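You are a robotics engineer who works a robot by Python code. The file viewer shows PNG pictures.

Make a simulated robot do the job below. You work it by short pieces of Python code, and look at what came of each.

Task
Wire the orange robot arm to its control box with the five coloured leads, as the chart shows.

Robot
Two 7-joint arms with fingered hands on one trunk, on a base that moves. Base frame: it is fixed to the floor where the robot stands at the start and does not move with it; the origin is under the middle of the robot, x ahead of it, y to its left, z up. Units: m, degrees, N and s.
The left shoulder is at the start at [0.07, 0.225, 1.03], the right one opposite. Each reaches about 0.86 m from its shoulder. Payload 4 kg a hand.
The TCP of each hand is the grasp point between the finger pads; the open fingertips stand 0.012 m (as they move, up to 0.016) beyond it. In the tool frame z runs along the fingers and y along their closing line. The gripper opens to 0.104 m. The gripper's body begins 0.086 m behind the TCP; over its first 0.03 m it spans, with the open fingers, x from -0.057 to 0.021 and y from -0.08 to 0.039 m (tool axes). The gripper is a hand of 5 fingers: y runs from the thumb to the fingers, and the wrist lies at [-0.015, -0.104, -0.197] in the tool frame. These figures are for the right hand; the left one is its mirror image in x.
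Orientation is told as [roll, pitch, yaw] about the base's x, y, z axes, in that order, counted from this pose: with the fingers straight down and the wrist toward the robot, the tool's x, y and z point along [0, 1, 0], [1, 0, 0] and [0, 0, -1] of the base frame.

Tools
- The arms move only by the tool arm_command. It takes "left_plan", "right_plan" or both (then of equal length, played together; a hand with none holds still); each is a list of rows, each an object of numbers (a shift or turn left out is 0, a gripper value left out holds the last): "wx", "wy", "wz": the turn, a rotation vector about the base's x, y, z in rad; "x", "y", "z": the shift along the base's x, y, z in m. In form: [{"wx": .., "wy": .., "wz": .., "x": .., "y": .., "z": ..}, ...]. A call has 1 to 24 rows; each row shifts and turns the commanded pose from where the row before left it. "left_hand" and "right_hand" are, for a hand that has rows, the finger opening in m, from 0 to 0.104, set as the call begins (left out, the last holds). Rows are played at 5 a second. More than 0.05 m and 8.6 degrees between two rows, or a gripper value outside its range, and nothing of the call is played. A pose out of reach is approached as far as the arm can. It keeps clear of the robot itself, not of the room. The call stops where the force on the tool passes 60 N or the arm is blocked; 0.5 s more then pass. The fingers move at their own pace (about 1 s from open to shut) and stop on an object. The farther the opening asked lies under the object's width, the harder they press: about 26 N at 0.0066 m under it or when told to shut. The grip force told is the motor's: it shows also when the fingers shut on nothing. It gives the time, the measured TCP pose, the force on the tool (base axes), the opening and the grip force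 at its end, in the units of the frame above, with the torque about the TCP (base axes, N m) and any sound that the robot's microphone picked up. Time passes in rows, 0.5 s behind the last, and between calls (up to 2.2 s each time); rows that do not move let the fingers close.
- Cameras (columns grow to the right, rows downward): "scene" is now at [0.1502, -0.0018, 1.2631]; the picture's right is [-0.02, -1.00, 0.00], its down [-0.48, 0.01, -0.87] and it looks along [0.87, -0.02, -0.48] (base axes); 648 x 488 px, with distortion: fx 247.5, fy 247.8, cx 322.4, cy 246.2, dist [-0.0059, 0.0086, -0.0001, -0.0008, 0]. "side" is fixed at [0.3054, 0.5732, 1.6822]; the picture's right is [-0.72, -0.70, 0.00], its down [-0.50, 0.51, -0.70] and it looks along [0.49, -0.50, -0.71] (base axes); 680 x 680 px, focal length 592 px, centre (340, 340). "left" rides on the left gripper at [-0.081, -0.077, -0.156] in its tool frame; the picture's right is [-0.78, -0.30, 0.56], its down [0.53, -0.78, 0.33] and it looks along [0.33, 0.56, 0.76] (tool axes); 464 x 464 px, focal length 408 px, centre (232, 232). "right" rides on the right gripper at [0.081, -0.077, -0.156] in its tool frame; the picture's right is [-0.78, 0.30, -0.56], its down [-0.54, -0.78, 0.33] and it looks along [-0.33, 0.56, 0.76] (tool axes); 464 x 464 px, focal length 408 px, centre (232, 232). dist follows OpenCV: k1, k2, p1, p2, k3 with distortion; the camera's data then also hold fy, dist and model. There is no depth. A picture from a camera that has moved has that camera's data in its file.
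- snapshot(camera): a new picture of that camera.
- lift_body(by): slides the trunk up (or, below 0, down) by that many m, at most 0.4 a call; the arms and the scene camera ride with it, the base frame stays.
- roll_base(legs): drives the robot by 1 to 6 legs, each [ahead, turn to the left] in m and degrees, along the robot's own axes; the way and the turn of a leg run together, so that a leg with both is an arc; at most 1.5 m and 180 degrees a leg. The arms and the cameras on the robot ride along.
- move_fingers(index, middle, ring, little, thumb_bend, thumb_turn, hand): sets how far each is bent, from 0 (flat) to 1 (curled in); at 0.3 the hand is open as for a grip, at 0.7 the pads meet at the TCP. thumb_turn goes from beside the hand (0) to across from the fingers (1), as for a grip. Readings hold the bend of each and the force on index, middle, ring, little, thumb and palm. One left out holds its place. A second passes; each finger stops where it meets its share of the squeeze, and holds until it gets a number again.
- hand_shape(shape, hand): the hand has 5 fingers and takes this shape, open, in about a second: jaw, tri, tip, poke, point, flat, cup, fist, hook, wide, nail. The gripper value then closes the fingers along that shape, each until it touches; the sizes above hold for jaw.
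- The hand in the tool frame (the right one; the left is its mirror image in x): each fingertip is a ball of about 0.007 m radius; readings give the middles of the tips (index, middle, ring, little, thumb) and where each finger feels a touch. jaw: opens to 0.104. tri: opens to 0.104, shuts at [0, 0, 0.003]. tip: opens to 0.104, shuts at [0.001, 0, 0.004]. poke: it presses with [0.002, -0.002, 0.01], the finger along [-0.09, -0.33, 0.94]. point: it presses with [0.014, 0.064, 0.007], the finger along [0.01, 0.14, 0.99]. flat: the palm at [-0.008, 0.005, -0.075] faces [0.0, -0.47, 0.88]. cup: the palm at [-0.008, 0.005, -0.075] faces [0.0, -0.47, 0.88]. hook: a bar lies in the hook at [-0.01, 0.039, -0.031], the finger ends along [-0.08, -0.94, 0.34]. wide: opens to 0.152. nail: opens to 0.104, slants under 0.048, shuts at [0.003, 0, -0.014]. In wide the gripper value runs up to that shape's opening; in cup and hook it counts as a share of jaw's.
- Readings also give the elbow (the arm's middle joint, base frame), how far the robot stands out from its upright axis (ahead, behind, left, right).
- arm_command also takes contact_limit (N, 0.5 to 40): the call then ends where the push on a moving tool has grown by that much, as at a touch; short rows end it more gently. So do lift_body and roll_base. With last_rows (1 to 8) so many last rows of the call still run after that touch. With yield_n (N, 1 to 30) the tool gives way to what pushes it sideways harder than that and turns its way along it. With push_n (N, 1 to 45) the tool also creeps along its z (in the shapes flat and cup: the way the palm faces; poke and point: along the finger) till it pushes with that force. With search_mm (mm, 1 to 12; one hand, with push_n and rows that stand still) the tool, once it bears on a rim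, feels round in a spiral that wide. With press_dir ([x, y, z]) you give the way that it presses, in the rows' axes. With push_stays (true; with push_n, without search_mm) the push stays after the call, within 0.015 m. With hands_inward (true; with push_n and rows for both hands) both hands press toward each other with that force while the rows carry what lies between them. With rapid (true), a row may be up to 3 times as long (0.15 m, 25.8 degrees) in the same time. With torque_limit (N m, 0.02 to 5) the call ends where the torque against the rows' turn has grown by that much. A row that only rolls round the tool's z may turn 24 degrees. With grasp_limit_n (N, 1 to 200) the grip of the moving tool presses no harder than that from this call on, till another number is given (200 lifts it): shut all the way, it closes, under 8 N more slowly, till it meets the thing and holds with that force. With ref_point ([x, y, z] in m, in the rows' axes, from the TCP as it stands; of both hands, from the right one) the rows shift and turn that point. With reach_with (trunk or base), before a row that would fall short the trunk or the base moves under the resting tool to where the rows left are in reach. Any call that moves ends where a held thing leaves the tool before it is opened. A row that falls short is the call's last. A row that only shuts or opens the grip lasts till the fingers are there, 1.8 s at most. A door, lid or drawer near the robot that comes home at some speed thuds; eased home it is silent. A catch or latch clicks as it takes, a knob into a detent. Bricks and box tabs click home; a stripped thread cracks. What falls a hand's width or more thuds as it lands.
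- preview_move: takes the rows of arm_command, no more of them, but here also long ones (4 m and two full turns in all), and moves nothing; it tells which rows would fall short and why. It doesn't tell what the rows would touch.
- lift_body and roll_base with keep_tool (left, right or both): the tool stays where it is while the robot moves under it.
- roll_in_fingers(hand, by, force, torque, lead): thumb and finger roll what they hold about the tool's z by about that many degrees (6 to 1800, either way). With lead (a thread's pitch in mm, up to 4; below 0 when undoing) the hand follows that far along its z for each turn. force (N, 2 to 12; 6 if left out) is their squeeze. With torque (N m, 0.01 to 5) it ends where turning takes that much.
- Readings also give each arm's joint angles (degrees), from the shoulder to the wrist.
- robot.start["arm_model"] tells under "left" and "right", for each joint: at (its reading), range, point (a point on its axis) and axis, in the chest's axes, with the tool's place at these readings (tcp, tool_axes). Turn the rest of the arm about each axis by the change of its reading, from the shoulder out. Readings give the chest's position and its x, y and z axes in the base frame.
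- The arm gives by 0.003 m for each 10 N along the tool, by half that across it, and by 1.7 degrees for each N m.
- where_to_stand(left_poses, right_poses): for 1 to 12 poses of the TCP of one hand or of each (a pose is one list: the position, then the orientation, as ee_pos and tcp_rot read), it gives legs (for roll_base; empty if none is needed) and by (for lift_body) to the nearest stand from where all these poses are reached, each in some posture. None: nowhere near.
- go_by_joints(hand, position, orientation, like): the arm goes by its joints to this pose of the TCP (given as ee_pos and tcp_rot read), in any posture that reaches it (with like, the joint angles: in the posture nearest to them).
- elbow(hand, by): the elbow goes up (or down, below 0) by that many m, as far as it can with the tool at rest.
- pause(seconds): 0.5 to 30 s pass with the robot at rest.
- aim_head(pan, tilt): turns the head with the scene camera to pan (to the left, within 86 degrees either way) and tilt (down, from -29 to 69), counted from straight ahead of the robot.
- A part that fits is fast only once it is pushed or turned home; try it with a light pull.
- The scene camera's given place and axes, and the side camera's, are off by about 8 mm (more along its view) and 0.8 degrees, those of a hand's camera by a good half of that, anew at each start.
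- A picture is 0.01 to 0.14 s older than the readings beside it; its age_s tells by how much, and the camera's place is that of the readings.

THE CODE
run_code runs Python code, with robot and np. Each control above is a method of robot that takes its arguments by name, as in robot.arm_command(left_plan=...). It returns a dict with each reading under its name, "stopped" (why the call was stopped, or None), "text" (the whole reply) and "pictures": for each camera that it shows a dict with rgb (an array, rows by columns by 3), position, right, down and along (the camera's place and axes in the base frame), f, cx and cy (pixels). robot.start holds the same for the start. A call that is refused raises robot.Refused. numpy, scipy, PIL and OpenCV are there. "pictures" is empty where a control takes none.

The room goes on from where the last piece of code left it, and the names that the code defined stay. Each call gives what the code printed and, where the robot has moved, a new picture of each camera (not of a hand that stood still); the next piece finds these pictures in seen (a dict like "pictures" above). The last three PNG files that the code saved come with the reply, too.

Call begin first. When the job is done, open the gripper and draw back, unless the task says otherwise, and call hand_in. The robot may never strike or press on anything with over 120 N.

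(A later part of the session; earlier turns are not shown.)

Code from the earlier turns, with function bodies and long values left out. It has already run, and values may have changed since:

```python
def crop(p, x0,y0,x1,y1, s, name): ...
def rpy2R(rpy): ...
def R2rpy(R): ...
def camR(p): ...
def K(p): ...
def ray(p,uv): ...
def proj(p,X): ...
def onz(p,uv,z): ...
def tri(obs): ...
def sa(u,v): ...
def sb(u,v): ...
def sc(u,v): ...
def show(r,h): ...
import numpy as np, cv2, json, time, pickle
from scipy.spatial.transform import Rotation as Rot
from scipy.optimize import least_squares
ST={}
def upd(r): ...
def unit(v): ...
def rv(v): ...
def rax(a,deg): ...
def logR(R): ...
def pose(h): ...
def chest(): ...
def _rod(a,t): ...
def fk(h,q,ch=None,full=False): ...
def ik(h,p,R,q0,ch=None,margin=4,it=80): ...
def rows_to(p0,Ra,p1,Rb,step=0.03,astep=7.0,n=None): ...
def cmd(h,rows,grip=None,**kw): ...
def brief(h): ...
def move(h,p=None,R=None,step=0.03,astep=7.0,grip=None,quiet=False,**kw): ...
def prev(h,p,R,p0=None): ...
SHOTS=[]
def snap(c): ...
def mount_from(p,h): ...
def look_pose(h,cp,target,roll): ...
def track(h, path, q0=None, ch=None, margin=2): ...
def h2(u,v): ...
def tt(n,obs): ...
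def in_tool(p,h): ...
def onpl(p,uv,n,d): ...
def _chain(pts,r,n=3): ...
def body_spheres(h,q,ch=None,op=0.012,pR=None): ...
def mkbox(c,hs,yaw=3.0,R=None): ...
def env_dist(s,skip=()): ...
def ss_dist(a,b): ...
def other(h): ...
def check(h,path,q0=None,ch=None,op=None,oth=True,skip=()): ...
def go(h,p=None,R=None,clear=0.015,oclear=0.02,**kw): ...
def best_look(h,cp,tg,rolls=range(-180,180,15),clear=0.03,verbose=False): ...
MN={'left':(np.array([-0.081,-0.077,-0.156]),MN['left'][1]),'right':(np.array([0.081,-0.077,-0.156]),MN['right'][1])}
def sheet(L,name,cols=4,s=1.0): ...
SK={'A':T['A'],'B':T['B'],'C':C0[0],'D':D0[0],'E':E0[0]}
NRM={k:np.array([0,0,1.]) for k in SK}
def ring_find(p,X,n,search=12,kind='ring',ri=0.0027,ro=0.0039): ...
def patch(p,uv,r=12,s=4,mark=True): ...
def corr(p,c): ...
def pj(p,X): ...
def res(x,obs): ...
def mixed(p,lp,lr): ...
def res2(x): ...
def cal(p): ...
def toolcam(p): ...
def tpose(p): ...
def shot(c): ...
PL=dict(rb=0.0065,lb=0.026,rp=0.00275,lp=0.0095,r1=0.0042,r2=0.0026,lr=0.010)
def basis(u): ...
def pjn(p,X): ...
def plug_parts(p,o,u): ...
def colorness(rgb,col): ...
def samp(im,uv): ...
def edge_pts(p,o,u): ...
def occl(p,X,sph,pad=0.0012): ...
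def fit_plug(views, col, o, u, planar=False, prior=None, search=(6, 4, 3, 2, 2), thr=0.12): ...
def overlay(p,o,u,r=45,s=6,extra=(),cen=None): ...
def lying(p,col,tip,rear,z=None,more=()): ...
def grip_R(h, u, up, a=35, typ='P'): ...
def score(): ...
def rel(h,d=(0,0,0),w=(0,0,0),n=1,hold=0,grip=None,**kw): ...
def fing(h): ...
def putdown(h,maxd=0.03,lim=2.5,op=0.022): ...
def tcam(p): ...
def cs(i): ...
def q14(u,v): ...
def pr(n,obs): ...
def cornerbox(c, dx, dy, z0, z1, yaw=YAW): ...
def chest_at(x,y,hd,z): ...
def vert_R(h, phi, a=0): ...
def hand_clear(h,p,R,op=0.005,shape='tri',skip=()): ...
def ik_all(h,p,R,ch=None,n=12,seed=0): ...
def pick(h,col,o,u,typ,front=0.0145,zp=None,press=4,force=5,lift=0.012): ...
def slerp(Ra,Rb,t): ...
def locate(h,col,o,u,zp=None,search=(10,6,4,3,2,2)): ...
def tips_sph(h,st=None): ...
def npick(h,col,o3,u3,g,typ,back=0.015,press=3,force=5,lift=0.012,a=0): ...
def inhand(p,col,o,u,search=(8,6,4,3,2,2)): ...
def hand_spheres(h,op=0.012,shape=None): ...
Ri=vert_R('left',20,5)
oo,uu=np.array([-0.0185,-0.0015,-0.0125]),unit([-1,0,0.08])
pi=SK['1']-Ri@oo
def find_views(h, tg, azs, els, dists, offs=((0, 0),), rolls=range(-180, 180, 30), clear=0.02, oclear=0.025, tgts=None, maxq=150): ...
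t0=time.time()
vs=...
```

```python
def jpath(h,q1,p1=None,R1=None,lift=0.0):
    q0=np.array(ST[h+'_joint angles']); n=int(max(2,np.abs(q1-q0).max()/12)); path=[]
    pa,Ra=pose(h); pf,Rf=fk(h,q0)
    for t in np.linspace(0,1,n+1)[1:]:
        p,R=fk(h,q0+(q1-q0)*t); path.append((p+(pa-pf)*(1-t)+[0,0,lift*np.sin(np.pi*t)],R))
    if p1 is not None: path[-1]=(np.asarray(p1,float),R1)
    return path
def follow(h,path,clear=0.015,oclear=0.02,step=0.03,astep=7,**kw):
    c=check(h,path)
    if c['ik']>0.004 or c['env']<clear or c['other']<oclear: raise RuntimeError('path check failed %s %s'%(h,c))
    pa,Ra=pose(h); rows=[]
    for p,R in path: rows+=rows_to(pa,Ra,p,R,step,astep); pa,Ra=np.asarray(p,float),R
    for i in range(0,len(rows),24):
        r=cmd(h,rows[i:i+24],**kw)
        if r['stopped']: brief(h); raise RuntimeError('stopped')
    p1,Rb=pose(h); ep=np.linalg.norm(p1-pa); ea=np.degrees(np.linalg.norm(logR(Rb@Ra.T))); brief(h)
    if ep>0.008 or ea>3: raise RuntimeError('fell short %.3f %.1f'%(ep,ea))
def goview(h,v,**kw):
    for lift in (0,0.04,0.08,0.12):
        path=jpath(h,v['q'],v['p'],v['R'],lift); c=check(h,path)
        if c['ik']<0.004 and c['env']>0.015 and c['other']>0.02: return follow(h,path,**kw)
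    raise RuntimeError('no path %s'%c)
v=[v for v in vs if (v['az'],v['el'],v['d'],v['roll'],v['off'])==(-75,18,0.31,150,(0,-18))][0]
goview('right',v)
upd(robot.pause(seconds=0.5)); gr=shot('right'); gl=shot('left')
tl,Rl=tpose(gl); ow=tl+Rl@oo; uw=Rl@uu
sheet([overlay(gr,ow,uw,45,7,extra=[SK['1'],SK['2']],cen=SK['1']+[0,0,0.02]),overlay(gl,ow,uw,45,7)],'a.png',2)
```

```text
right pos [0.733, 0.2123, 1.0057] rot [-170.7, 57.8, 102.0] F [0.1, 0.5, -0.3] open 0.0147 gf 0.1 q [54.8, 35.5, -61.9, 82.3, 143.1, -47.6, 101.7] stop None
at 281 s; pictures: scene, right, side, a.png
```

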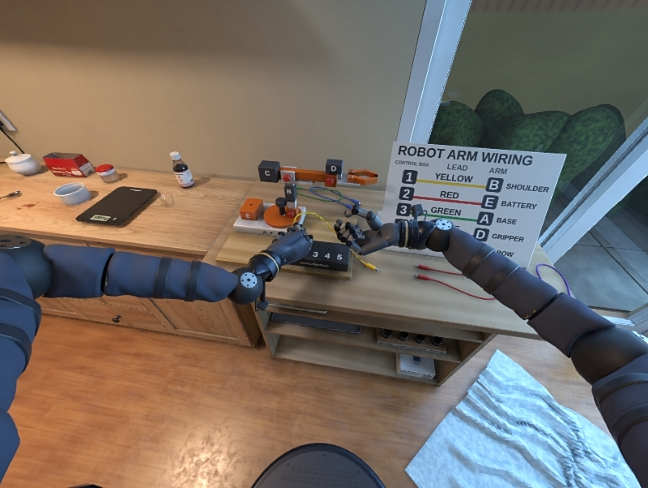

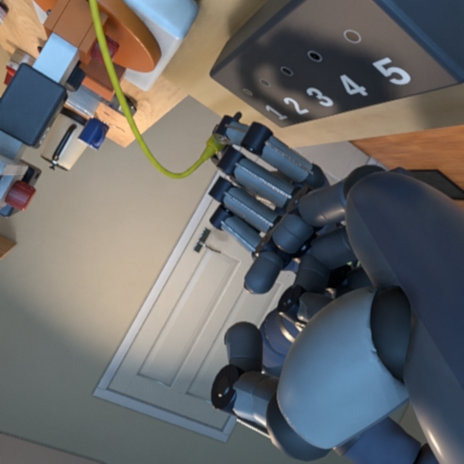

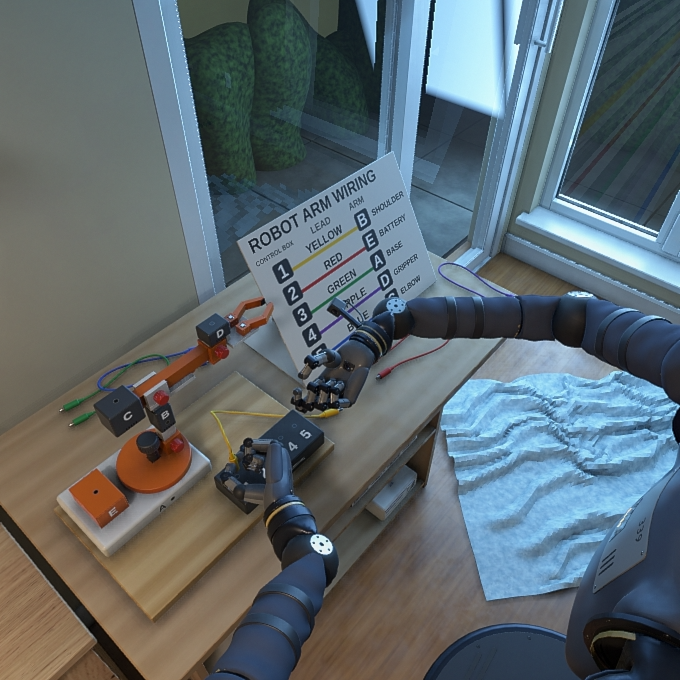

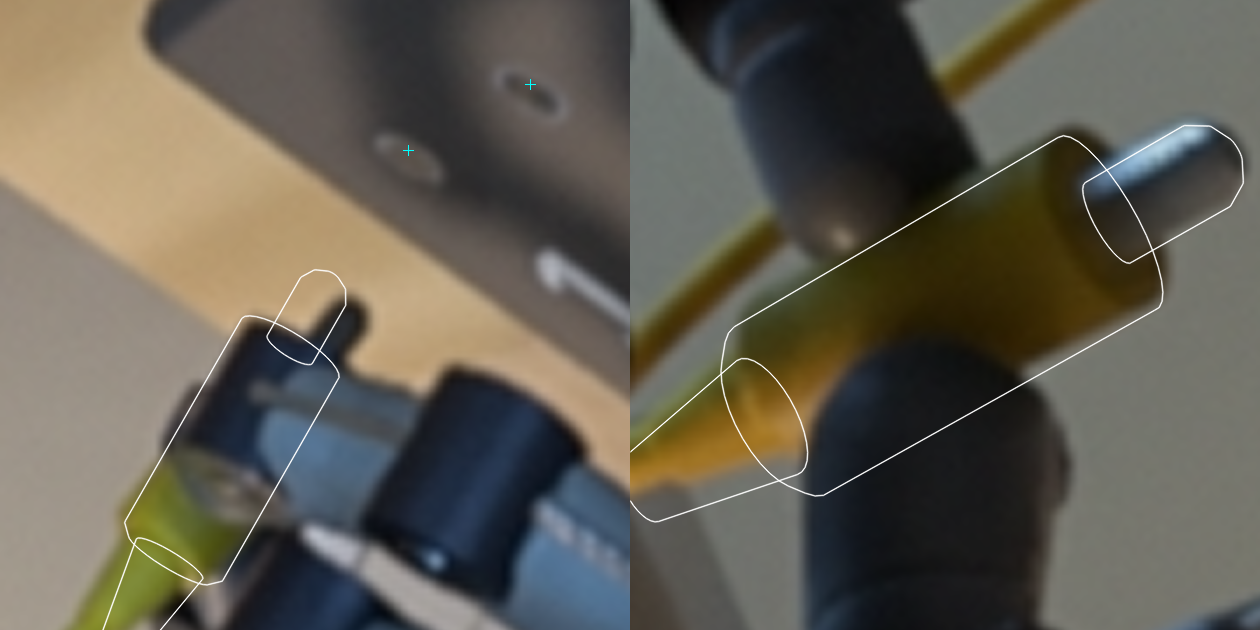

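```python
lib7=r'''
def anchor(p,keys,sph=None,minscore=0.75,search=5):
    ob=[]
    for k in keys:
        if sph is not None and occl(p,SK[k][None],sph,0.004)[0]: continue
        f=ring_find(p,SK[k],NRM[k],search=search,kind='dot' if k in 'AE' else 'ring')
        if f and f[1]>minscore: ob.append((k,f[0],f[1]))
    def mk(x):
        q=dict(p); q['position']=np.array(p['position'])+x[:3]; q['right'],q['down'],q['along']=(rv(x[3:])@camR(p)).T; return q
    if not ob: print('   no anchor in',p['cam']); return p
    so=least_squares(lambda x:np.r_[np.concatenate([(pjn(mk(x),SK[k])[0]-uv)/0.3 for k,uv,_ in ob]),x[:3]/0.0007,x[3:]/0.0012],np.zeros(6),x_scale=1e-3)
    print('   anchor',p['cam'],[(k,round(s,2)) for k,_,s in ob],(so.x[:3]*1000).round(1)); return mk(so.x)
def edge_pts2(p,o,u,sp=1.0):
    P=plug_parts(p,o,u); out=[]; front=(np.array(p['position'])-o)@u>0
    for k in('body','relief','pin'):
        uv,X=P[k]; n=len(uv); cen=uv.mean(0); acc=0
        for i in range(n):
            a,b=uv[i],uv[(i+1)%n]; L=np.linalg.norm(b-a)
            if L<1e-6: continue
            nr=np.array([b[1]-a[1],a[0]-b[0]])/L
            if nr@(a-cen)<0: nr=-nr
            while acc<L:
                t=acc/L; q=a+(b-a)*t; XX=X[i]+(X[(i+1)%n]-X[i])*t; acc+=sp
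                if any(cv2.pointPolygonTest(P[j][0].astype(np.float32),(float(q[0]),float(q[1])),True)>-1.2 for j in P if j!=k): continue
                if k=='relief' and (XX-o)@u<-PL['lb']-PL['lr']+0.001: continue
                out.append((q,nr,XX,k=='pin'))
            acc-=L
    return out
def fit2(views,col,o,u,prior=None,search=(5,4,3,2,2,1.5),pinw=1.0):
    o=np.array(o,float);u=unit(u); cs=[colorness(p['rgb'],col) for p,_ in views]; ims=[np.sqrt(np.asarray(p['rgb']).astype(np.float32))*16 for p,_ in views]
    for sr in search:
        data=[]
        for (p,sph),c,im in zip(views,cs,ims):
            E=edge_pts2(p,o,u)
            if not E: continue
            q=np.array([e[0] for e in E]);nr=np.array([e[1] for e in E]);X=np.array([e[2] for e in E]);pin=np.array([e[3] for e in E])
            H,W=c.shape; ok=~occl(p,X,sph,0.0008)&(q[:,0]>3)&(q[:,0]<W-4)&(q[:,1]>3)&(q[:,1]<H-4)
            if pinw==0: ok&=~pin
            q,nr,X,pin=q[ok],nr[ok],X[ok],pin[ok]
            if len(q)<3: continue
            s=np.arange(-sr-0.75,sr+0.76,0.25); G=q[:,None]+s[None,:,None]*nr[:,None]; s2=s[3:-3]
            pc=samp(c,G); g=pc[:,:-6]-pc[:,6:]; pi=samp(im,G); gi=np.linalg.norm(pi[:,:-6]-pi[:,6:],axis=2)
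            gg=gi*np.clip(g/np.maximum(g.max(1,keepdims=True),1e-3),0,1)
            # pin: the outermost clear edge, as it has highlights inside
            gp=np.minimum(gi,22+0.02*gi)*np.exp(-(s2[None]/(sr*1.3))**2)
            pk=np.zeros_like(gi,bool); pk[:,1:-1]=(gi[:,1:-1]>=gi[:,:-2])&(gi[:,1:-1]>=gi[:,2:])
            gg=np.where(pin[:,None],gp*pk,gg*np.exp(-(s2[None]/(sr*2))**2))
            j=gg.argmax(1); ii=np.arange(len(j)); good=(j>0)&(j<len(s2)-1)&np.where(pin,gi[ii,j]>10,g[ii,j]>0.07)
            data.append((p,X[good],nr[good],q[good]+s2[j][good,None]*nr[good],np.where(pin[good],pinw,1.0)))
        e1,e2=basis(u); cen=o-u*0.013
        def T(x): return x[:3],rv((x[3]*e1+x[4]*e2)*50)
        def rr(x):
            t,R=T(x); return np.concatenate([((pjn(p,(X-cen)@R.T+cen+t)-m)*nr).sum(1) for p,X,nr,m,w in data if len(X)])
        w0=np.concatenate([d[4] for d in data if len(d[1])]); x=np.zeros(5); w=w0/np.sqrt(1+(rr(x)/(0.6*sr))**2)
        for it in range(3):
            def f(x):
                t,R=T(x); r=[w*rr(x),x*200]
                if prior is not None: r.append(prior(R@(o-cen)+cen+t,R@u))
                return np.concatenate(r)
            x=least_squares(f,x,x_scale=1e-3,max_nfev=6).x; w=w0/np.sqrt(1+(rr(x)/max(0.4,0.25*sr))**2)
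        e=rr(x); t,R=T(x); o=R@(o-cen)+cen+t; u=R@u
    return o,u,dict(n=[len(d[1]) for d in data],rms=round(float(np.sqrt((e**2).mean())),2),med=round(float(np.median(np.abs(e))),2),data=data)
def wsph(h,t,R,st):
    s=np.vstack([tips_sph(h,st),hand_spheres(h,st[h+'_opening'],st[h+'_shape'])[22:]]); s[:,:3]=s[:,:3]@R.T+t; return s
def show2(views,o,u,inf=None,extra=(),r=40,s=7,name='a.png',cen=None):
    ims=[]
    for p,_ in views:
        c=o-u*0.008 if cen is None else cen; uv=pjn(p,c)[0]; q=dict(p); pa=patch(p,uv,r,1,False)
        q['rgb']=(255*np.clip(np.asarray(p['rgb'])/max(60,np.percentile(pa,98)),0,1)**0.8).astype(np.uint8)
        rr_=int(np.clip(0.030*p['f']/np.linalg.norm(c-p['position']),20,70)); im=cv2.resize(overlay(q,o,u,rr_,8,extra,c),(560,560),interpolation=cv2.INTER_AREA); ims.append(im)
    sheet(ims,name,len(ims))
def measure(h,col,oo,uu,obs=None,keys='12345ABCDE',extra=(),search=(5,4,3,2,2,1.5),fresh=True,own=None,pinw=1.0):
    """plug pose in the world from the holder's and the other hand's pictures"""
    if own is None: upd(robot.pause(seconds=0.5)); own=shot(h)
    if obs is None: obs=[shot(other(h))]
    q=toolcam(own); t,R=tpose(own)
    ao=anchor(own,keys,wsph(h,t,R,own['st'])); R=camR(ao)@camR(q).T; t=ao['position']-R@q['position']
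    sp=wsph(h,t,R,own['st']); views=[(ao,sp)]
    for g in obs:
        t2,R2=tpose(g); s2=np.vstack([sp,wsph(g['cam'],t2,R2,g['st'])]); views.append((anchor(g,keys,s2),s2))
    tp=np.array(own['st'][h+'_fingertips']); m=t+R@((tp[0]+tp[4])/2); ax=R@unit(tp[0]-tp[4])
    def prior(o,u):
        c=o+u*((m-o)@u); return np.r_[(c-m)/0.0012,u@ax/0.12]
    o,u,inf=fit2(views,col,t+R@oo,R@uu,prior,search,pinw)
    oo,uu=R.T@(o-t),R.T@u
    print('plug world',o,u,'tip',o+u*PL['lp'],'| tool',oo,uu,inf['n'],inf['rms'],inf['med'])
    show2(views,o,u,inf,extra)
    return dict(o=o,u=u,oo=oo,uu=uu,t=t,R=R,views=views,tip=o+u*PL['lp'],m=m)
'''
open('lib7.py','w').write(lib7); exec(lib7)
M=measure('left','yellow',np.array([-0.0185,-0.002,-0.016]),unit([-1,0,-0.13]),obs=[gr],own=gl,extra=[SK['1']])
print((M['tip']-SK['1'])*1000)
```

```text
anchor left [('A', 0.89)] [ 0.2 -0.8  0.8]
   anchor right [('3', 0.88), ('4', 0.94)] [ 0.5 -0.1 -0.5]
plug world [0.7466 0.331  0.8994] [-0.1603 -0.0841 -0.9835] tip [0.7452 0.3302 0.8905] | tool [-0.0181 -0.0018 -0.0148] [-0.9954  0.0247 -0.0929] [67, 45] 0.5 0.23
[-3.1562 -1.0742 16.3495]
at 281 s; pictures: a.png
```

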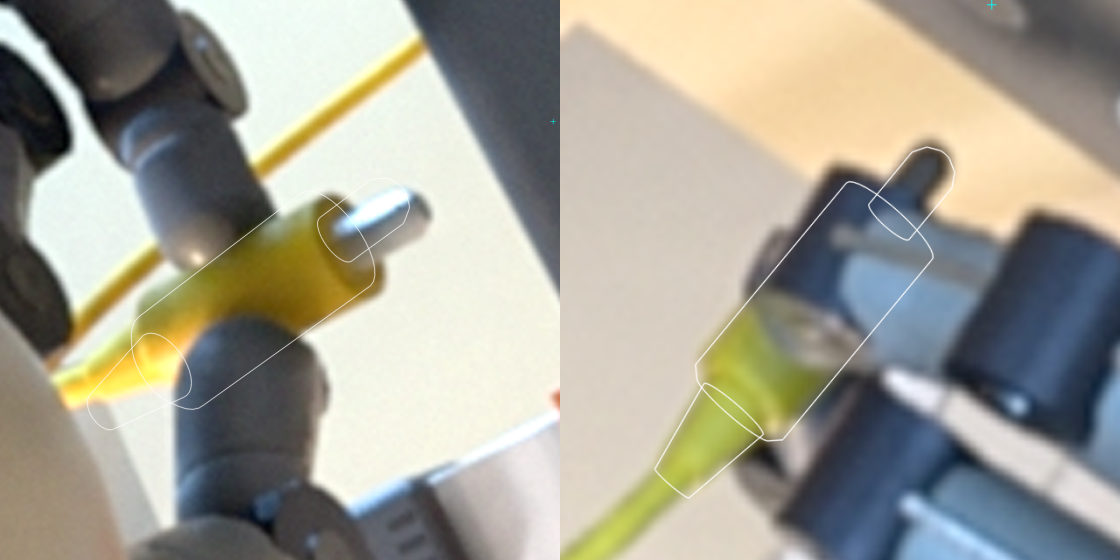

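```python
lib8=r'''
def _rm(im,uv): return cv2.remap(im,uv[...,0].astype(np.float32),uv[...,1].astype(np.float32),cv2.INTER_LINEAR,borderMode=cv2.BORDER_REPLICATE)
def fit2(views,col,o,u,prior=None,search=None,pinw=1.0,st=0.0015,sa=7.0,seed=0,planar=False):
    rng=np.random.default_rng(seed); o=np.array(o,float);u=unit(u); U=3
    pre=[]
    for p,sph in views:
        uv=pjn(p,o-u*0.013)[0]; rad=110; g=np.arange(-rad*U,rad*U+1)/U; mx,my=np.meshgrid(uv[0]+g,uv[1]+g)
        big=cv2.remap(np.asarray(p['rgb']).astype(np.float32),mx.astype(np.float32),my.astype(np.float32),cv2.INTER_CUBIC,borderMode=cv2.BORDER_REPLICATE).clip(0,255)
        pre.append((uv-rad,np.sqrt(big)*16,colorness(big,col)))
    def stage(o,u,blur,iters,st,sa,N):
        D=[]
        for (p,sph),(org,im,c) in zip(views,pre):
            E=edge_pts2(p,o,u,1.0); q=np.array([e[0] for e in E]);nr=np.array([e[1] for e in E]);X=np.array([e[2] for e in E]);pin=np.array([e[3] for e in E])
            H,W=p['rgb'].shape[:2]; ok=~occl(p,X,sph,0.0003)&(q[:,0]>3)&(q[:,0]<W-4)&(q[:,1]>3)&(q[:,1]<H-4)
            if ok.sum()<3: continue
            D.append((p,org,cv2.GaussianBlur(im,(0,0),blur*U),cv2.GaussianBlur(c,(0,0),max(blur,0.5)*U),X[ok],nr[ok],pin[ok]))
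        e1,e2=basis(u); cen=o-u*0.013; hw=0.6+blur*0.7
        def poses(x):
            if planar: return x[:,:3]*[1,1,0],Rot.from_rotvec(x[:,3:4]*[0,0,1.]).as_matrix()
            return x[:,:3],Rot.from_rotvec(x[:,3:4]*e1+x[:,4:5]*e2).as_matrix()
        def score(x,parts=False):
            t,R=poses(x); tot=0;pp=[]
            for p,org,im,c,X,nr,pin in D:
                Y=np.einsum('nij,kj->nki',R,X-cen)+cen+t[:,None]; cc=(Y-p['position'])@camR(p)
                uv=np.array([p['cx'],p['cy']])+p['f']*cc[...,:2]/cc[...,2:]; uv=(uv-org)*U
                g=np.linalg.norm(_rm(im,uv-nr*hw*U)-_rm(im,uv+nr*hw*U),axis=2)
                ci=_rm(c,uv-nr*2.2*U); co=_rm(c,uv+nr*2.2*U)
                gate=np.where(pin,pinw*np.clip(1-ci/0.5,0.3,1),np.clip((ci-co)/0.15,0,1)*np.clip((ci+0.02)/0.15,0,1))
                s=(g/(g+25)*gate); tot=tot+s.sum(1); pp.append((len(pin),round(float(s[0].mean()),2)))
            if prior is not None:
                oo=np.einsum('nij,j->ni',R,o-cen)+cen+t; tot=tot-0.5*prior(oo,R@u)
            return pp if parts else tot
        sd=np.array([st]*3+[np.radians(sa)]*2); x=rng.normal(size=(N,5))*sd; x[0]=0; s=score(x)
        for it in range(iters):
            top=np.argsort(-s)[:40]; xt=x[top]; C=np.cov(xt.T)*0.5+np.diag((sd*0.35*0.7**it)**2)
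            xn=xt[rng.integers(0,40,1000)]+rng.multivariate_normal(np.zeros(5),C,1000); x=np.vstack([xt,xn]); s=np.r_[s[top],score(xn)]
        b=x[[s.argmax()]]; t,R=poses(b); return R[0]@(o-cen)+cen+t[0],R[0]@u,s.max(),score(b,True)
    o,u,s,_=stage(o,u,0.9,5,st,sa,6000)
    o,u,s,pp=stage(o,u,0.3,8,0.0005,2.0,2000)
    return o,u,dict(n=pp,rms=round(float(s),1),med='')
def measure(h,col,oo,uu,obs=None,keys='12345ABCDE',extra=(),own=None,pinw=1.0,st=0.0015,sa=7.0,name='a.png'):
    if own is None: upd(robot.pause(seconds=0.5)); own=shot(h)
    if obs is None: obs=[shot(other(h))]
    q=toolcam(own); t,R=tpose(own)
    ao=anchor(own,keys,wsph(h,t,R,own['st'])); R=camR(ao)@camR(q).T; t=ao['position']-R@q['position']
    sp=wsph(h,t,R,own['st']); views=[(ao,sp)]
    for g in obs:
        t2,R2=tpose(g); s2=np.vstack([sp,wsph(g['cam'],t2,R2,g['st'])]); views.append((anchor(g,keys,s2),s2))
    tp=np.array(own['st'][h+'_fingertips']); m=t+R@((tp[0]+tp[4])/2); ax=R@unit(tp[0]-tp[4])
    def prior(o,u):
        c=o+u*((m-o)*u).sum(1,keepdims=True); return (((c-m)/0.0012)**2).sum(1)+(u@ax/0.15)**2
    o,u,inf=fit2(views,col,t+R@oo,R@uu,prior,pinw=pinw,st=st,sa=sa)
    oo,uu=R.T@(o-t),R.T@u
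    print('plug world',o,u,'tip',o+u*PL['lp'],'| tool',oo,uu,inf['n'],inf['rms'])
    show2(views,o,u,inf,extra,name=name)
    return dict(o=o,u=u,oo=oo,uu=uu,t=t,R=R,views=views,tip=o+u*PL['lp'],m=m)
'''
open('lib8.py','w').write(lib8); exec(lib8)
t0=time.time()
M=measure('left','yellow',np.array([-0.0185,-0.002,-0.016]),unit([-1,0,-0.13]),obs=[gr],own=gl,extra=[SK['1']])
print((M['tip']-SK['1'])*1000,time.time()-t0)
```

```text
anchor left [('A', 0.89)] [ 0.2 -0.8  0.8]
   anchor right [('3', 0.88), ('4', 0.94)] [ 0.5 -0.1 -0.5]
plug world [0.7465 0.3323 0.8982] [-0.1762  0.0347 -0.9838] tip [0.7449 0.3326 0.8894] | tool [-0.0192 -0.0031 -0.0143] [-0.9934 -0.0924 -0.0678] [(131, 0.62), (53, 0.69)] 117.1
[-3.3924  1.3064 15.2209] 2.7867186069488525
at 281 s; pictures: a.png
```

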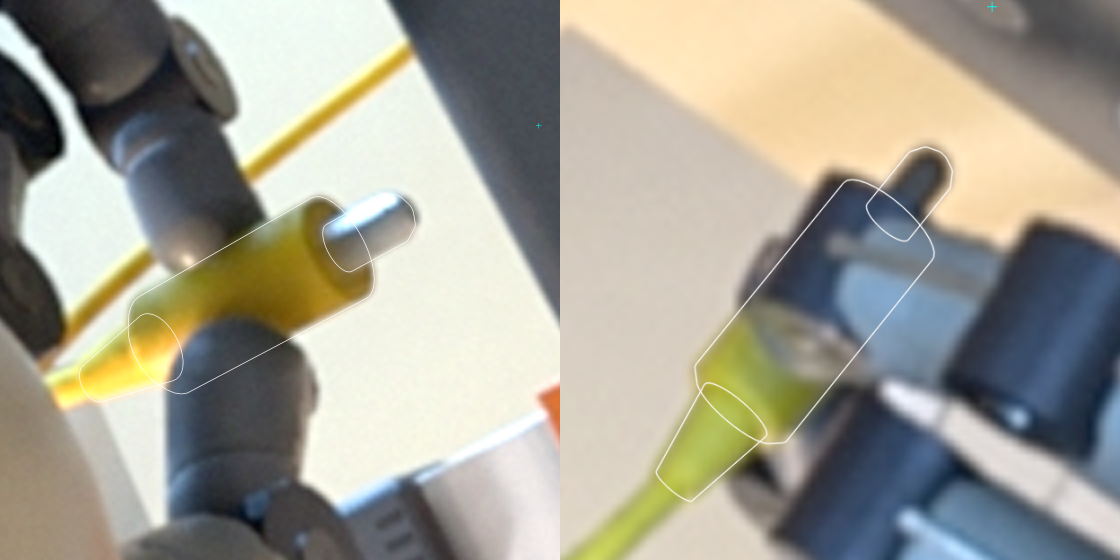

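```python
def align(h,M,k,gap,frac=1.0,extra=None,n=None):
    ax=-NRM[k]; u=M['u']; w=np.cross(u,ax); w=unit(w)*np.arcsin(np.clip(np.linalg.norm(w),0,1))*frac if np.linalg.norm(w)>1e-9 else np.zeros(3)
    Rr=rv(w) if extra is None else extra@rv(w); tn=SK[k]-ax*gap+Rr@(M['t']-M['tip']); d=tn-M['t']
    print('   align d',(d*1000).round(1),'deg',np.degrees(np.linalg.norm(logR(Rr))).round(1),'clear',hand_clear(h,tn,Rr@M['R'],ST[h+'_opening'],ST[h+'_shape']))
    rel(h,d,logR(Rr),n=n or max(3,int(np.linalg.norm(d)/0.004)+1,int(np.degrees(np.linalg.norm(logR(Rr)))/3)+1),hold=2)
    if ST['stopped']: brief(h)
def report(M,k):
    ax=-NRM[k]; e=M['tip']-SK[k]; print('   tip-socket mm',(e*1000).round(2),'depth %.1f lateral %.1f tilt %.1f'%(e@ax*1000,np.linalg.norm(e-ax*(e@ax))*1000,np.degrees(np.arccos(M['u']@ax))))
align('left',M,'1',0.005,frac=0.8)
M=measure('left','yellow',M['oo'],M['uu'],extra=[SK['1']]); report(M,'1'); fing('left')
```

```text
align d [-0.6 -0.5 -8.1] deg 8.3 clear (0.0008, 'table:75')
   no anchor in left
   anchor right [('3', 0.78), ('5', 0.88)] [ 0.5 -0.1 -0.6]
plug world [0.7482 0.332  0.8898] [-0.0507  0.0138 -0.9986] tip [0.7477 0.3321 0.8808] | tool [-0.018  -0.0034 -0.0152] [-0.9922 -0.0978 -0.0767] [(133, 0.25), (57, 0.6)] 67.1
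   tip-socket mm [-0.62  0.78  6.61] depth -6.6 lateral 1.0 tilt 3.0
  left open 0.0063 gf 10.9 ff [10.1, 0.1, 0.0, 0.0, 10.0, 0.0] F [0.45, 0.03, -0.42] tips [-0.0046, 0.0079, -0.0146] [-0.0029, -0.013, -0.0148] ['left_touch: [[-0.005, 0.0039, -0.0136], -, -, -, [-0.0033, -0.0071, -0.0152]]']
at 283 s; pictures: scene, left, side, a.png
```

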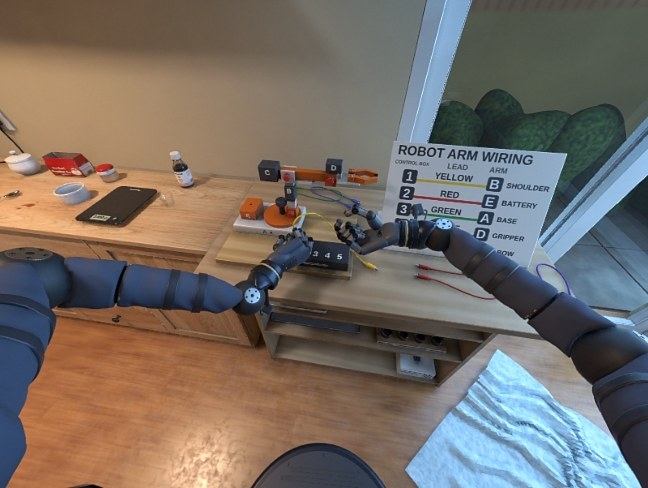

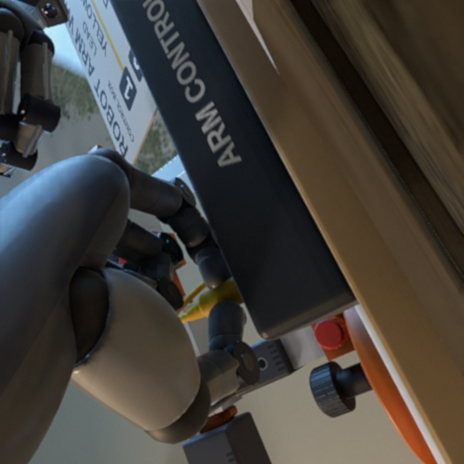

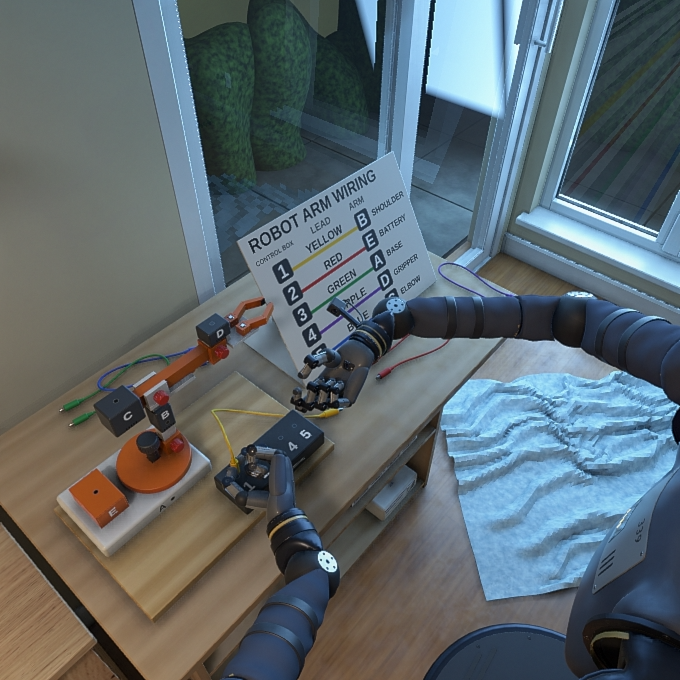

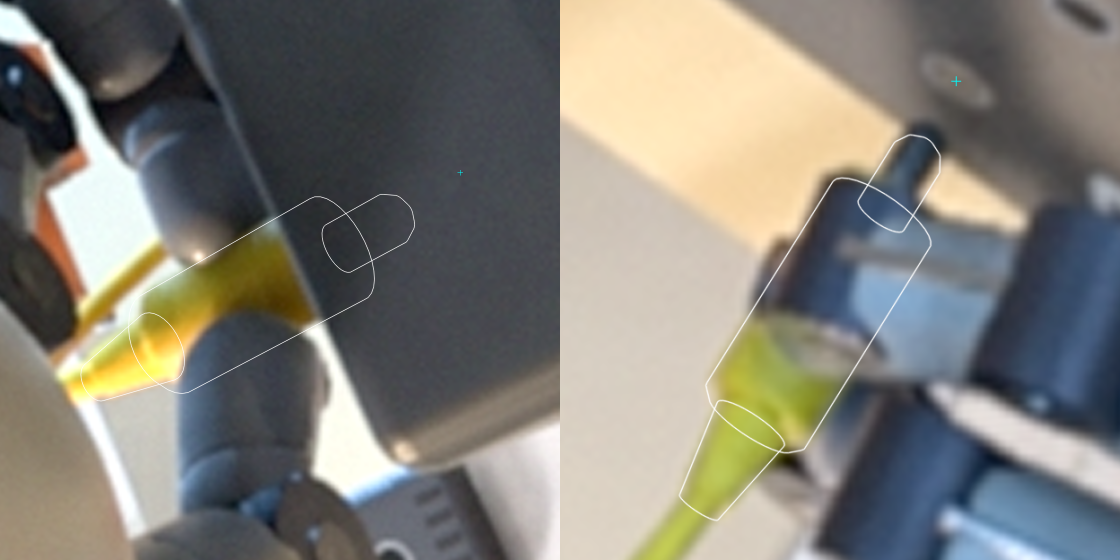

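```python
def obsview(h,k,r=30,s=8):
    g=shot(other(h)); return patch(g,pjn(g,SK[k]+NRM[k]*0.01)[0],r,s,False)
def sounds():
    return [l for l in ST['text'].split('\n') if ':' not in l or l.split(':')[0] not in ST and not l.startswith(('left_touch','right_touch','left joints','right joints'))]
ims=[]
for dz in (0.006,0.003):
    r=rel('left',[0,0,-dz],n=int(dz/0.0007),contact_limit=3); brief('left'); upd(robot.pause(seconds=1)); fing('left'); ims.append(obsview('left','1'))
    if r['stopped']: break
sheet(ims,'a.png',2)
```

```text
left pos [0.7616, 0.333, 0.9025] rot [92.0, -3.9, -70.5] F [-0.3, -0.4, 1.6] open 0.0062 gf 11.2 q [73.9, 41.1, -114.7, 104.3, -51.9, -56.1, 42.2] stop None
  left open 0.0062 gf 11.0 ff [9.6, 0.1, 0.0, 0.0, 9.6, 0.0] F [-0.13, 0.39, 1.37] tips [-0.0046, 0.0079, -0.0146] [-0.0035, -0.013, -0.0149] ['left_touch: [[-0.004, 0.0034, -0.0141], -, -, -, [-0.0044, -0.0071, -0.0156]]']
left pos [0.7623, 0.3342, 0.9009] rot [92.0, -3.9, -70.5] F [0.2, -0.7, 3.9] open 0.0063 gf 11.3 q [73.6, 41.0, -114.6, 104.0, -52.2, -56.1, 42.4] stop None
  left open 0.0061 gf 11.6 ff [9.3, 0.1, 0.0, 0.0, 9.9, 0.1] F [-0.24, 0.28, 4.06] tips [-0.0046, 0.0079, -0.0146] [-0.0035, -0.013, -0.0149] ['left_touch: [[-0.0047, 0.004, -0.0137], -, -, -, [-0.0035, -0.0066, -0.0157]]']
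at 288 s; pictures: scene, left, side, a.png
```

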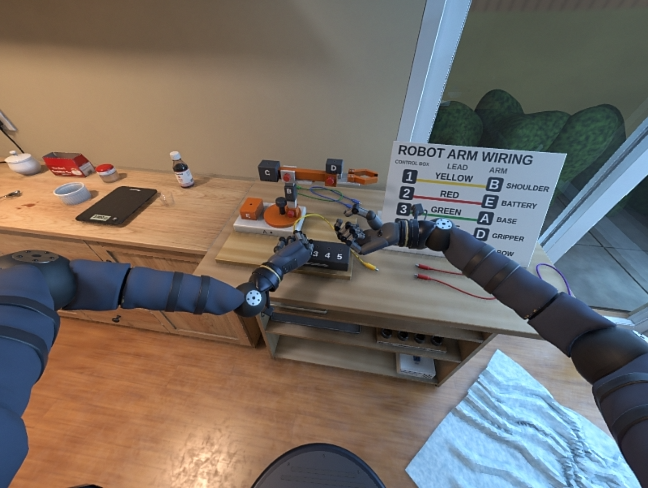

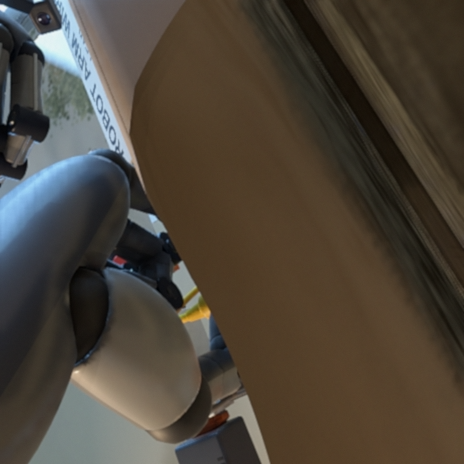

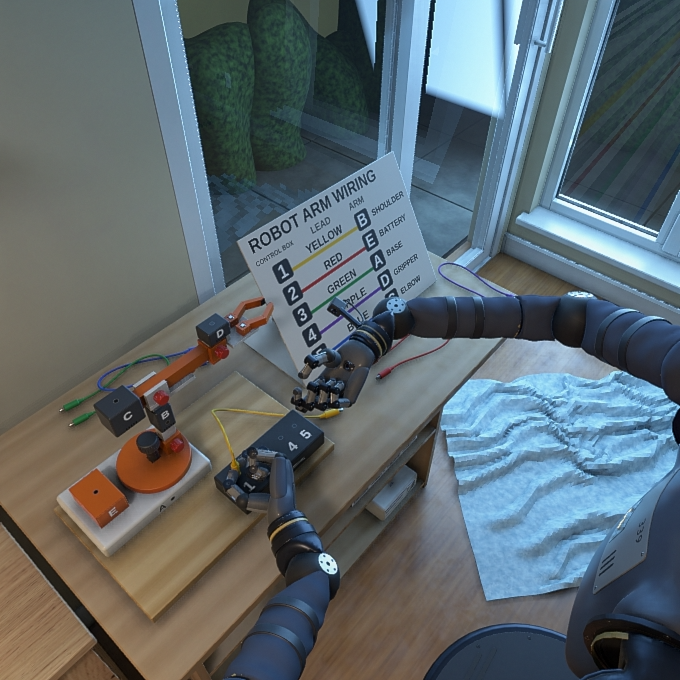

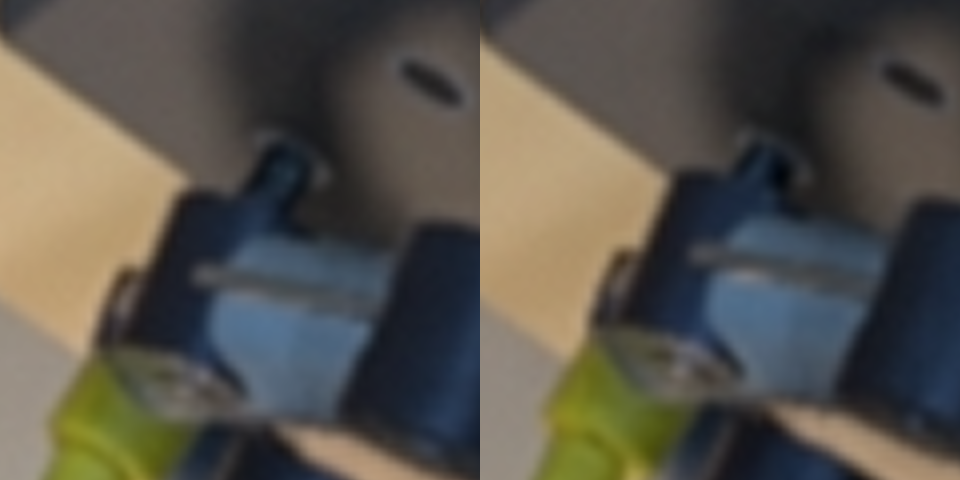

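```python
print(ST['left_torque'])
cmd('left',[{}]*4,0.0,grasp_limit_n=16)
ims=[]
for i in range(6):
    r=rel('left',[0,0,-0.0012],n=1,hold=4); print(i,ST['left_ee_pos'],ST['left_mean force'],ST['left_torque'],ST['left_finger forces'],ST['left_opening'],sounds()); ims.append(obsview('left','1',30,6))
    if r['stopped'] or np.linalg.norm(ST['left_mean force'])>11: break
sheet(ims,'a.png',3)
```

```text
[-0.05, 0.1, -0.01]
0 [0.7604, 0.3338, 0.899] [-0.89, 2.06, 2.99] [0.02, 0.07, -0.03] [14.5, 0.0, 0.1, 0.0, 15.9, 0.0] 0.006 []
1 [0.7612, 0.3359, 0.8986] [-1.06, 1.31, 5.31] [-0.01, 0.14, 0.0] [14.6, 0.1, 0.0, 0.1, 15.5, 0.0] 0.006 []
2 [0.7614, 0.3352, 0.8978] [-1.21, 1.73, 6.44] [0.0, 0.12, -0.05] [14.4, 0.1, 0.0, 0.0, 15.9, 0.1] 0.006 []
3 [0.7607, 0.3347, 0.8978] [-1.04, 1.17, 7.06] [-0.01, 0.1, -0.02] [14.7, 0.1, 0.1, 0.0, 15.3, 0.0] 0.006 []
4 [0.7622, 0.3335, 0.8958] [-0.92, 0.43, 7.17] [0.01, 0.12, 0.02] [14.8, 0.0, 0.0, 0.1, 14.9, 0.1] 0.0054 []
5 [0.762, 0.3333, 0.8956] [-0.77, 0.1, 7.68] [-0.02, 0.12, 0.0] [14.7, 0.1, 0.0, 0.0, 14.5, 0.1] 0.0054 []
at 296 s; pictures: scene, left, side, a.png
```

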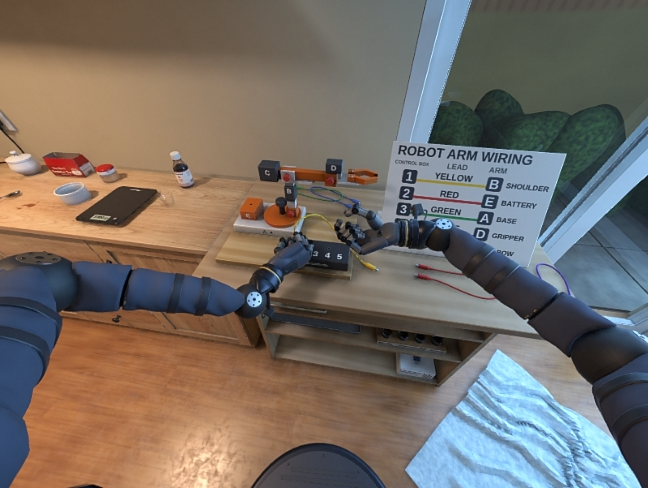

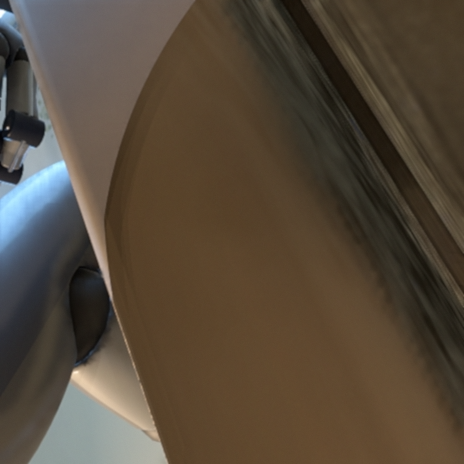

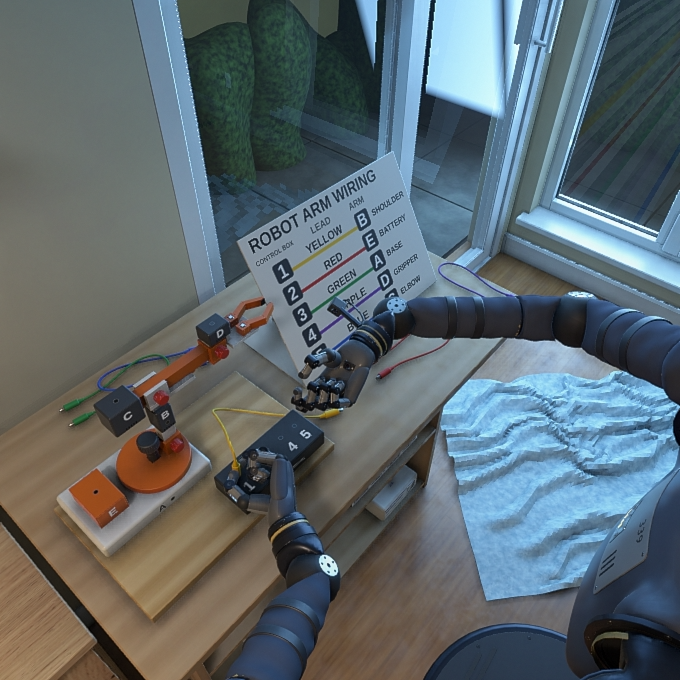

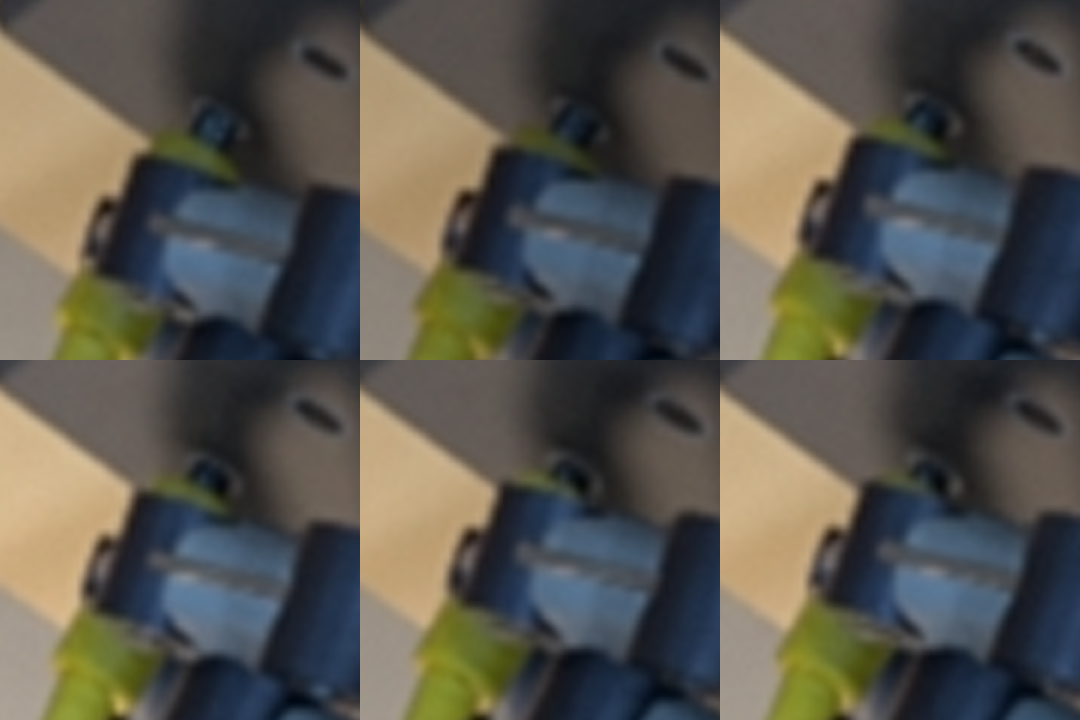

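```python
L=[p for p in SHOTS if p['cam']=='right'][-8:]
def seat_fit(gs,col,k,sph=None,d0=0.004,tilt=4):
    # the plug's pin is in socket k: fit depth and lean
    ax=-NRM[k]
    def prior(o,u):
        c=o+u*(((SK[k]-o)@ax)/(u@ax))[:,None]; return (((c-SK[k])/0.0003)**2).sum(1)+(np.linalg.norm(np.cross(u,ax),axis=1)/np.radians(tilt))**2
    views=[(g,sph) for g in gs]
    o,u,inf=fit2(views,col,SK[k]-ax*d0,ax,prior,pinw=0.0,st=0.002,sa=3)
    return o,u,inf,views
ga=anchor(cal(L[0]),'345'); ims=[]
for p in L:
    g=dict(ga); g['rgb']=p['rgb']; st=p['st']; t=np.array(st['left_ee_pos']);R=rpy2R(st['left_tcp_rot'])
    o,u,inf,_=seat_fit([g],'yellow','1',wsph('left',t,R,st),0.005); print(st['time'],'gap %.1f'%((o-SK['1'])[2]*1000),u,inf['n'],st['left_fingertips'][0],st['left_fingertips'][4],t[2]); ims.append(overlay(g,o,u,36,4))
sheet(ims,'a.png',4); fing('left')
```

```text
anchor right [('5', 0.89)] [ 0.6 -0.1 -0.6]
285.9 gap 9.0 [-0.0516 -0.0158 -0.9985] [(78, 0.31)] [-0.0046, 0.0079, -0.0146] [-0.0035, -0.013, -0.0149] 0.9023
287.9 gap 6.3 [-0.0468 -0.0106 -0.9988] [(62, 0.34)] [-0.0046, 0.0079, -0.0146] [-0.0035, -0.013, -0.0149] 0.9009
290.2 gap 5.8 [-0.0088 -0.0132 -0.9999] [(71, 0.35)] [-0.0039, 0.0086, -0.0138] [-0.0035, -0.013, -0.0149] 0.899
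291.3 gap 5.0 [-0.0343 -0.0124 -0.9993] [(61, 0.39)] [-0.0039, 0.0086, -0.0138] [-0.0032, -0.0126, -0.0155] 0.8986
292.4 gap 4.5 [-0.0265 -0.0206 -0.9994] [(57, 0.42)] [-0.0039, 0.0086, -0.0138] [-0.0026, -0.0116, -0.0154] 0.8978
293.7 gap 3.9 [-0.026  -0.0185 -0.9995] [(68, 0.37)] [-0.0039, 0.0086, -0.0138] [-0.0026, -0.0116, -0.0154] 0.8978
294.8 gap 5.4 [-0.0287 -0.0048 -0.9996] [(44, 0.56)] [-0.0039, 0.0086, -0.0138] [-0.0022, -0.0127, -0.0153] 0.8958
295.9 gap 4.8 [-0.021  -0.0027 -0.9998] [(46, 0.53)] [-0.0039, 0.0086, -0.0138] [-0.0022, -0.0127, -0.0153] 0.8956
  left open 0.0054 gf 16.0 ff [14.7, 0.1, 0.0, 0.0, 14.5, 0.1] F [-0.77, 0.1, 7.68] tips [-0.0039, 0.0086, -0.0138] [-0.0022, -0.0127, -0.0153] ['left_touch: [[-0.0031, 0.0036, -0.013], -, -, -, [-0.0018, -0.0063, -0.0146]]']
at 296 s; pictures: a.png
```

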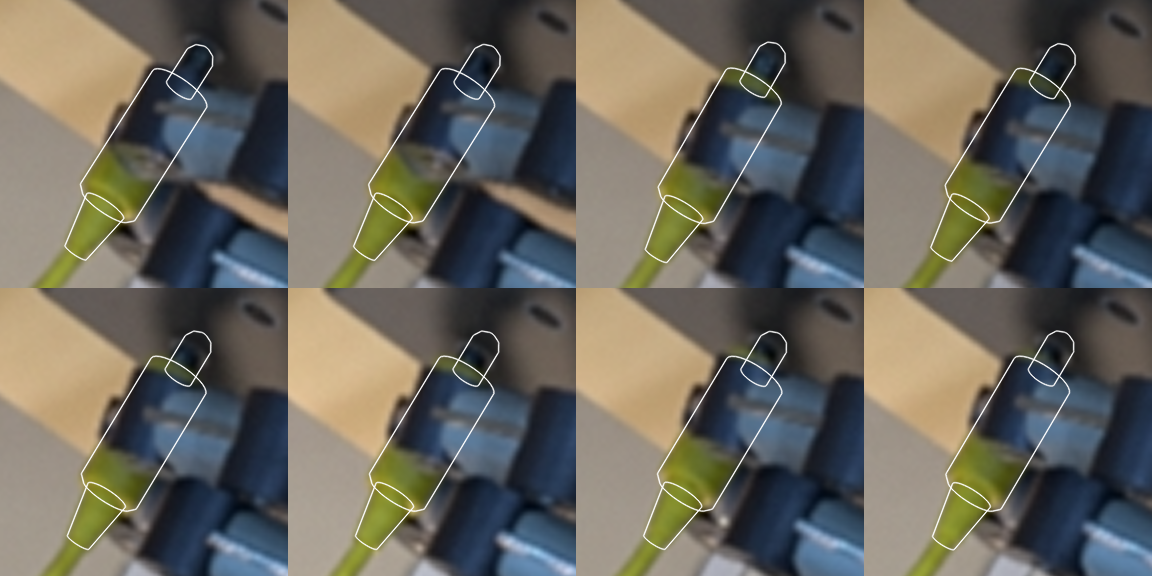

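```python
def about(h,point,Rr,d=(0,0,0),n=3,hold=1,**kw):
    t,R=pose(h); tn=point+Rr@(t-point)+np.asarray(d); return rel(h,tn-t,logR(Rr),n=n,hold=hold,**kw)
def pinch_pt(h):
    t,R=pose(h); tp=np.array(ST[h+'_fingertips']); return t+R@((tp[0]+tp[4])/2)
def tiltup(h,deg,**kw):
    t,R=pose(h); axis=unit(np.cross([0,0,1.],R[:,2])); return about(h,pinch_pt(h),rax(axis,deg),**kw)
tiltup('left',5); brief('left')
cmd('left',[{}]*5,0.0,grasp_limit_n=24); fing('left')
ims=[obsview('left','1',30,6)]
for i in range(5):
    r=rel('left',[0,0,-0.0012],n=1,hold=3); print(i,ST['left_ee_pos'],ST['left_mean force'],ST['left_torque'],ST['left_finger forces'],ST['left_opening'],sounds()); ims.append(obsview('left','1',30,6))
    if r['stopped'] or np.linalg.norm(ST['left_mean force'])>14 or sounds(): break
sheet(ims,'a.png',3); fing('left')
```

```text
left pos [0.762, 0.333, 0.8944] rot [87.1, -4.2, -70.1] F [0.1, -1.1, 7.2] open 0.0053 gf 16.0 q [74.2, 41.6, -113.7, 105.0, -47.2, -53.2, 42.1] stop None
  left open 0.0054 gf 24.1 ff [20.4, 0.0, 0.0, 0.1, 21.5, 0.0] F [-0.36, 0.62, 7.44] tips [-0.0039, 0.0086, -0.0138] [-0.0026, -0.011, -0.0162] ['left_touch: [[-0.0022, 0.0044, -0.0134], -, -, -, [-0.003, -0.0064, -0.0145]]']
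0 [0.763, 0.3345, 0.8947] [-0.68, 0.78, 9.17] [-0.01, 0.14, -0.04] [20.5, 0.1, 0.1, 0.0, 21.7, 0.0] 0.0054 []
1 [0.7632, 0.3345, 0.8944] [-1.12, 0.53, 10.65] [-0.03, 0.15, -0.04] [20.4, 0.0, 0.0, 0.1, 21.8, 0.0] 0.0054 []
2 [0.7626, 0.3351, 0.8911] [-0.68, 1.08, 8.68] [0.0, 0.14, -0.01] [20.7, 0.0, 0.0, 0.1, 21.7, 0.0] 0.0054 []
3 [0.7623, 0.3342, 0.8907] [-0.71, 1.2, 8.18] [-0.01, 0.12, 0.0] [20.7, 0.0, 0.0, 0.0, 21.6, 0.1] 0.0054 []
4 [0.7623, 0.3343, 0.8902] [-0.91, 1.56, 10.43] [-0.04, 0.17, -0.04] [20.2, 0.1, 0.0, 0.0, 21.9, 0.0] 0.0054 []
  left open 0.0054 gf 24.0 ff [20.2, 0.1, 0.0, 0.0, 21.9, 0.0] F [-0.91, 1.56, 10.43] tips [-0.0039, 0.0086, -0.0138] [-0.0026, -0.011, -0.0162] ['left_touch: [[-0.0031, 0.0042, -0.014], -, -, -, [-0.0019, -0.0062, -0.0158]]']
at 303 s; pictures: scene, left, side, a.png
```

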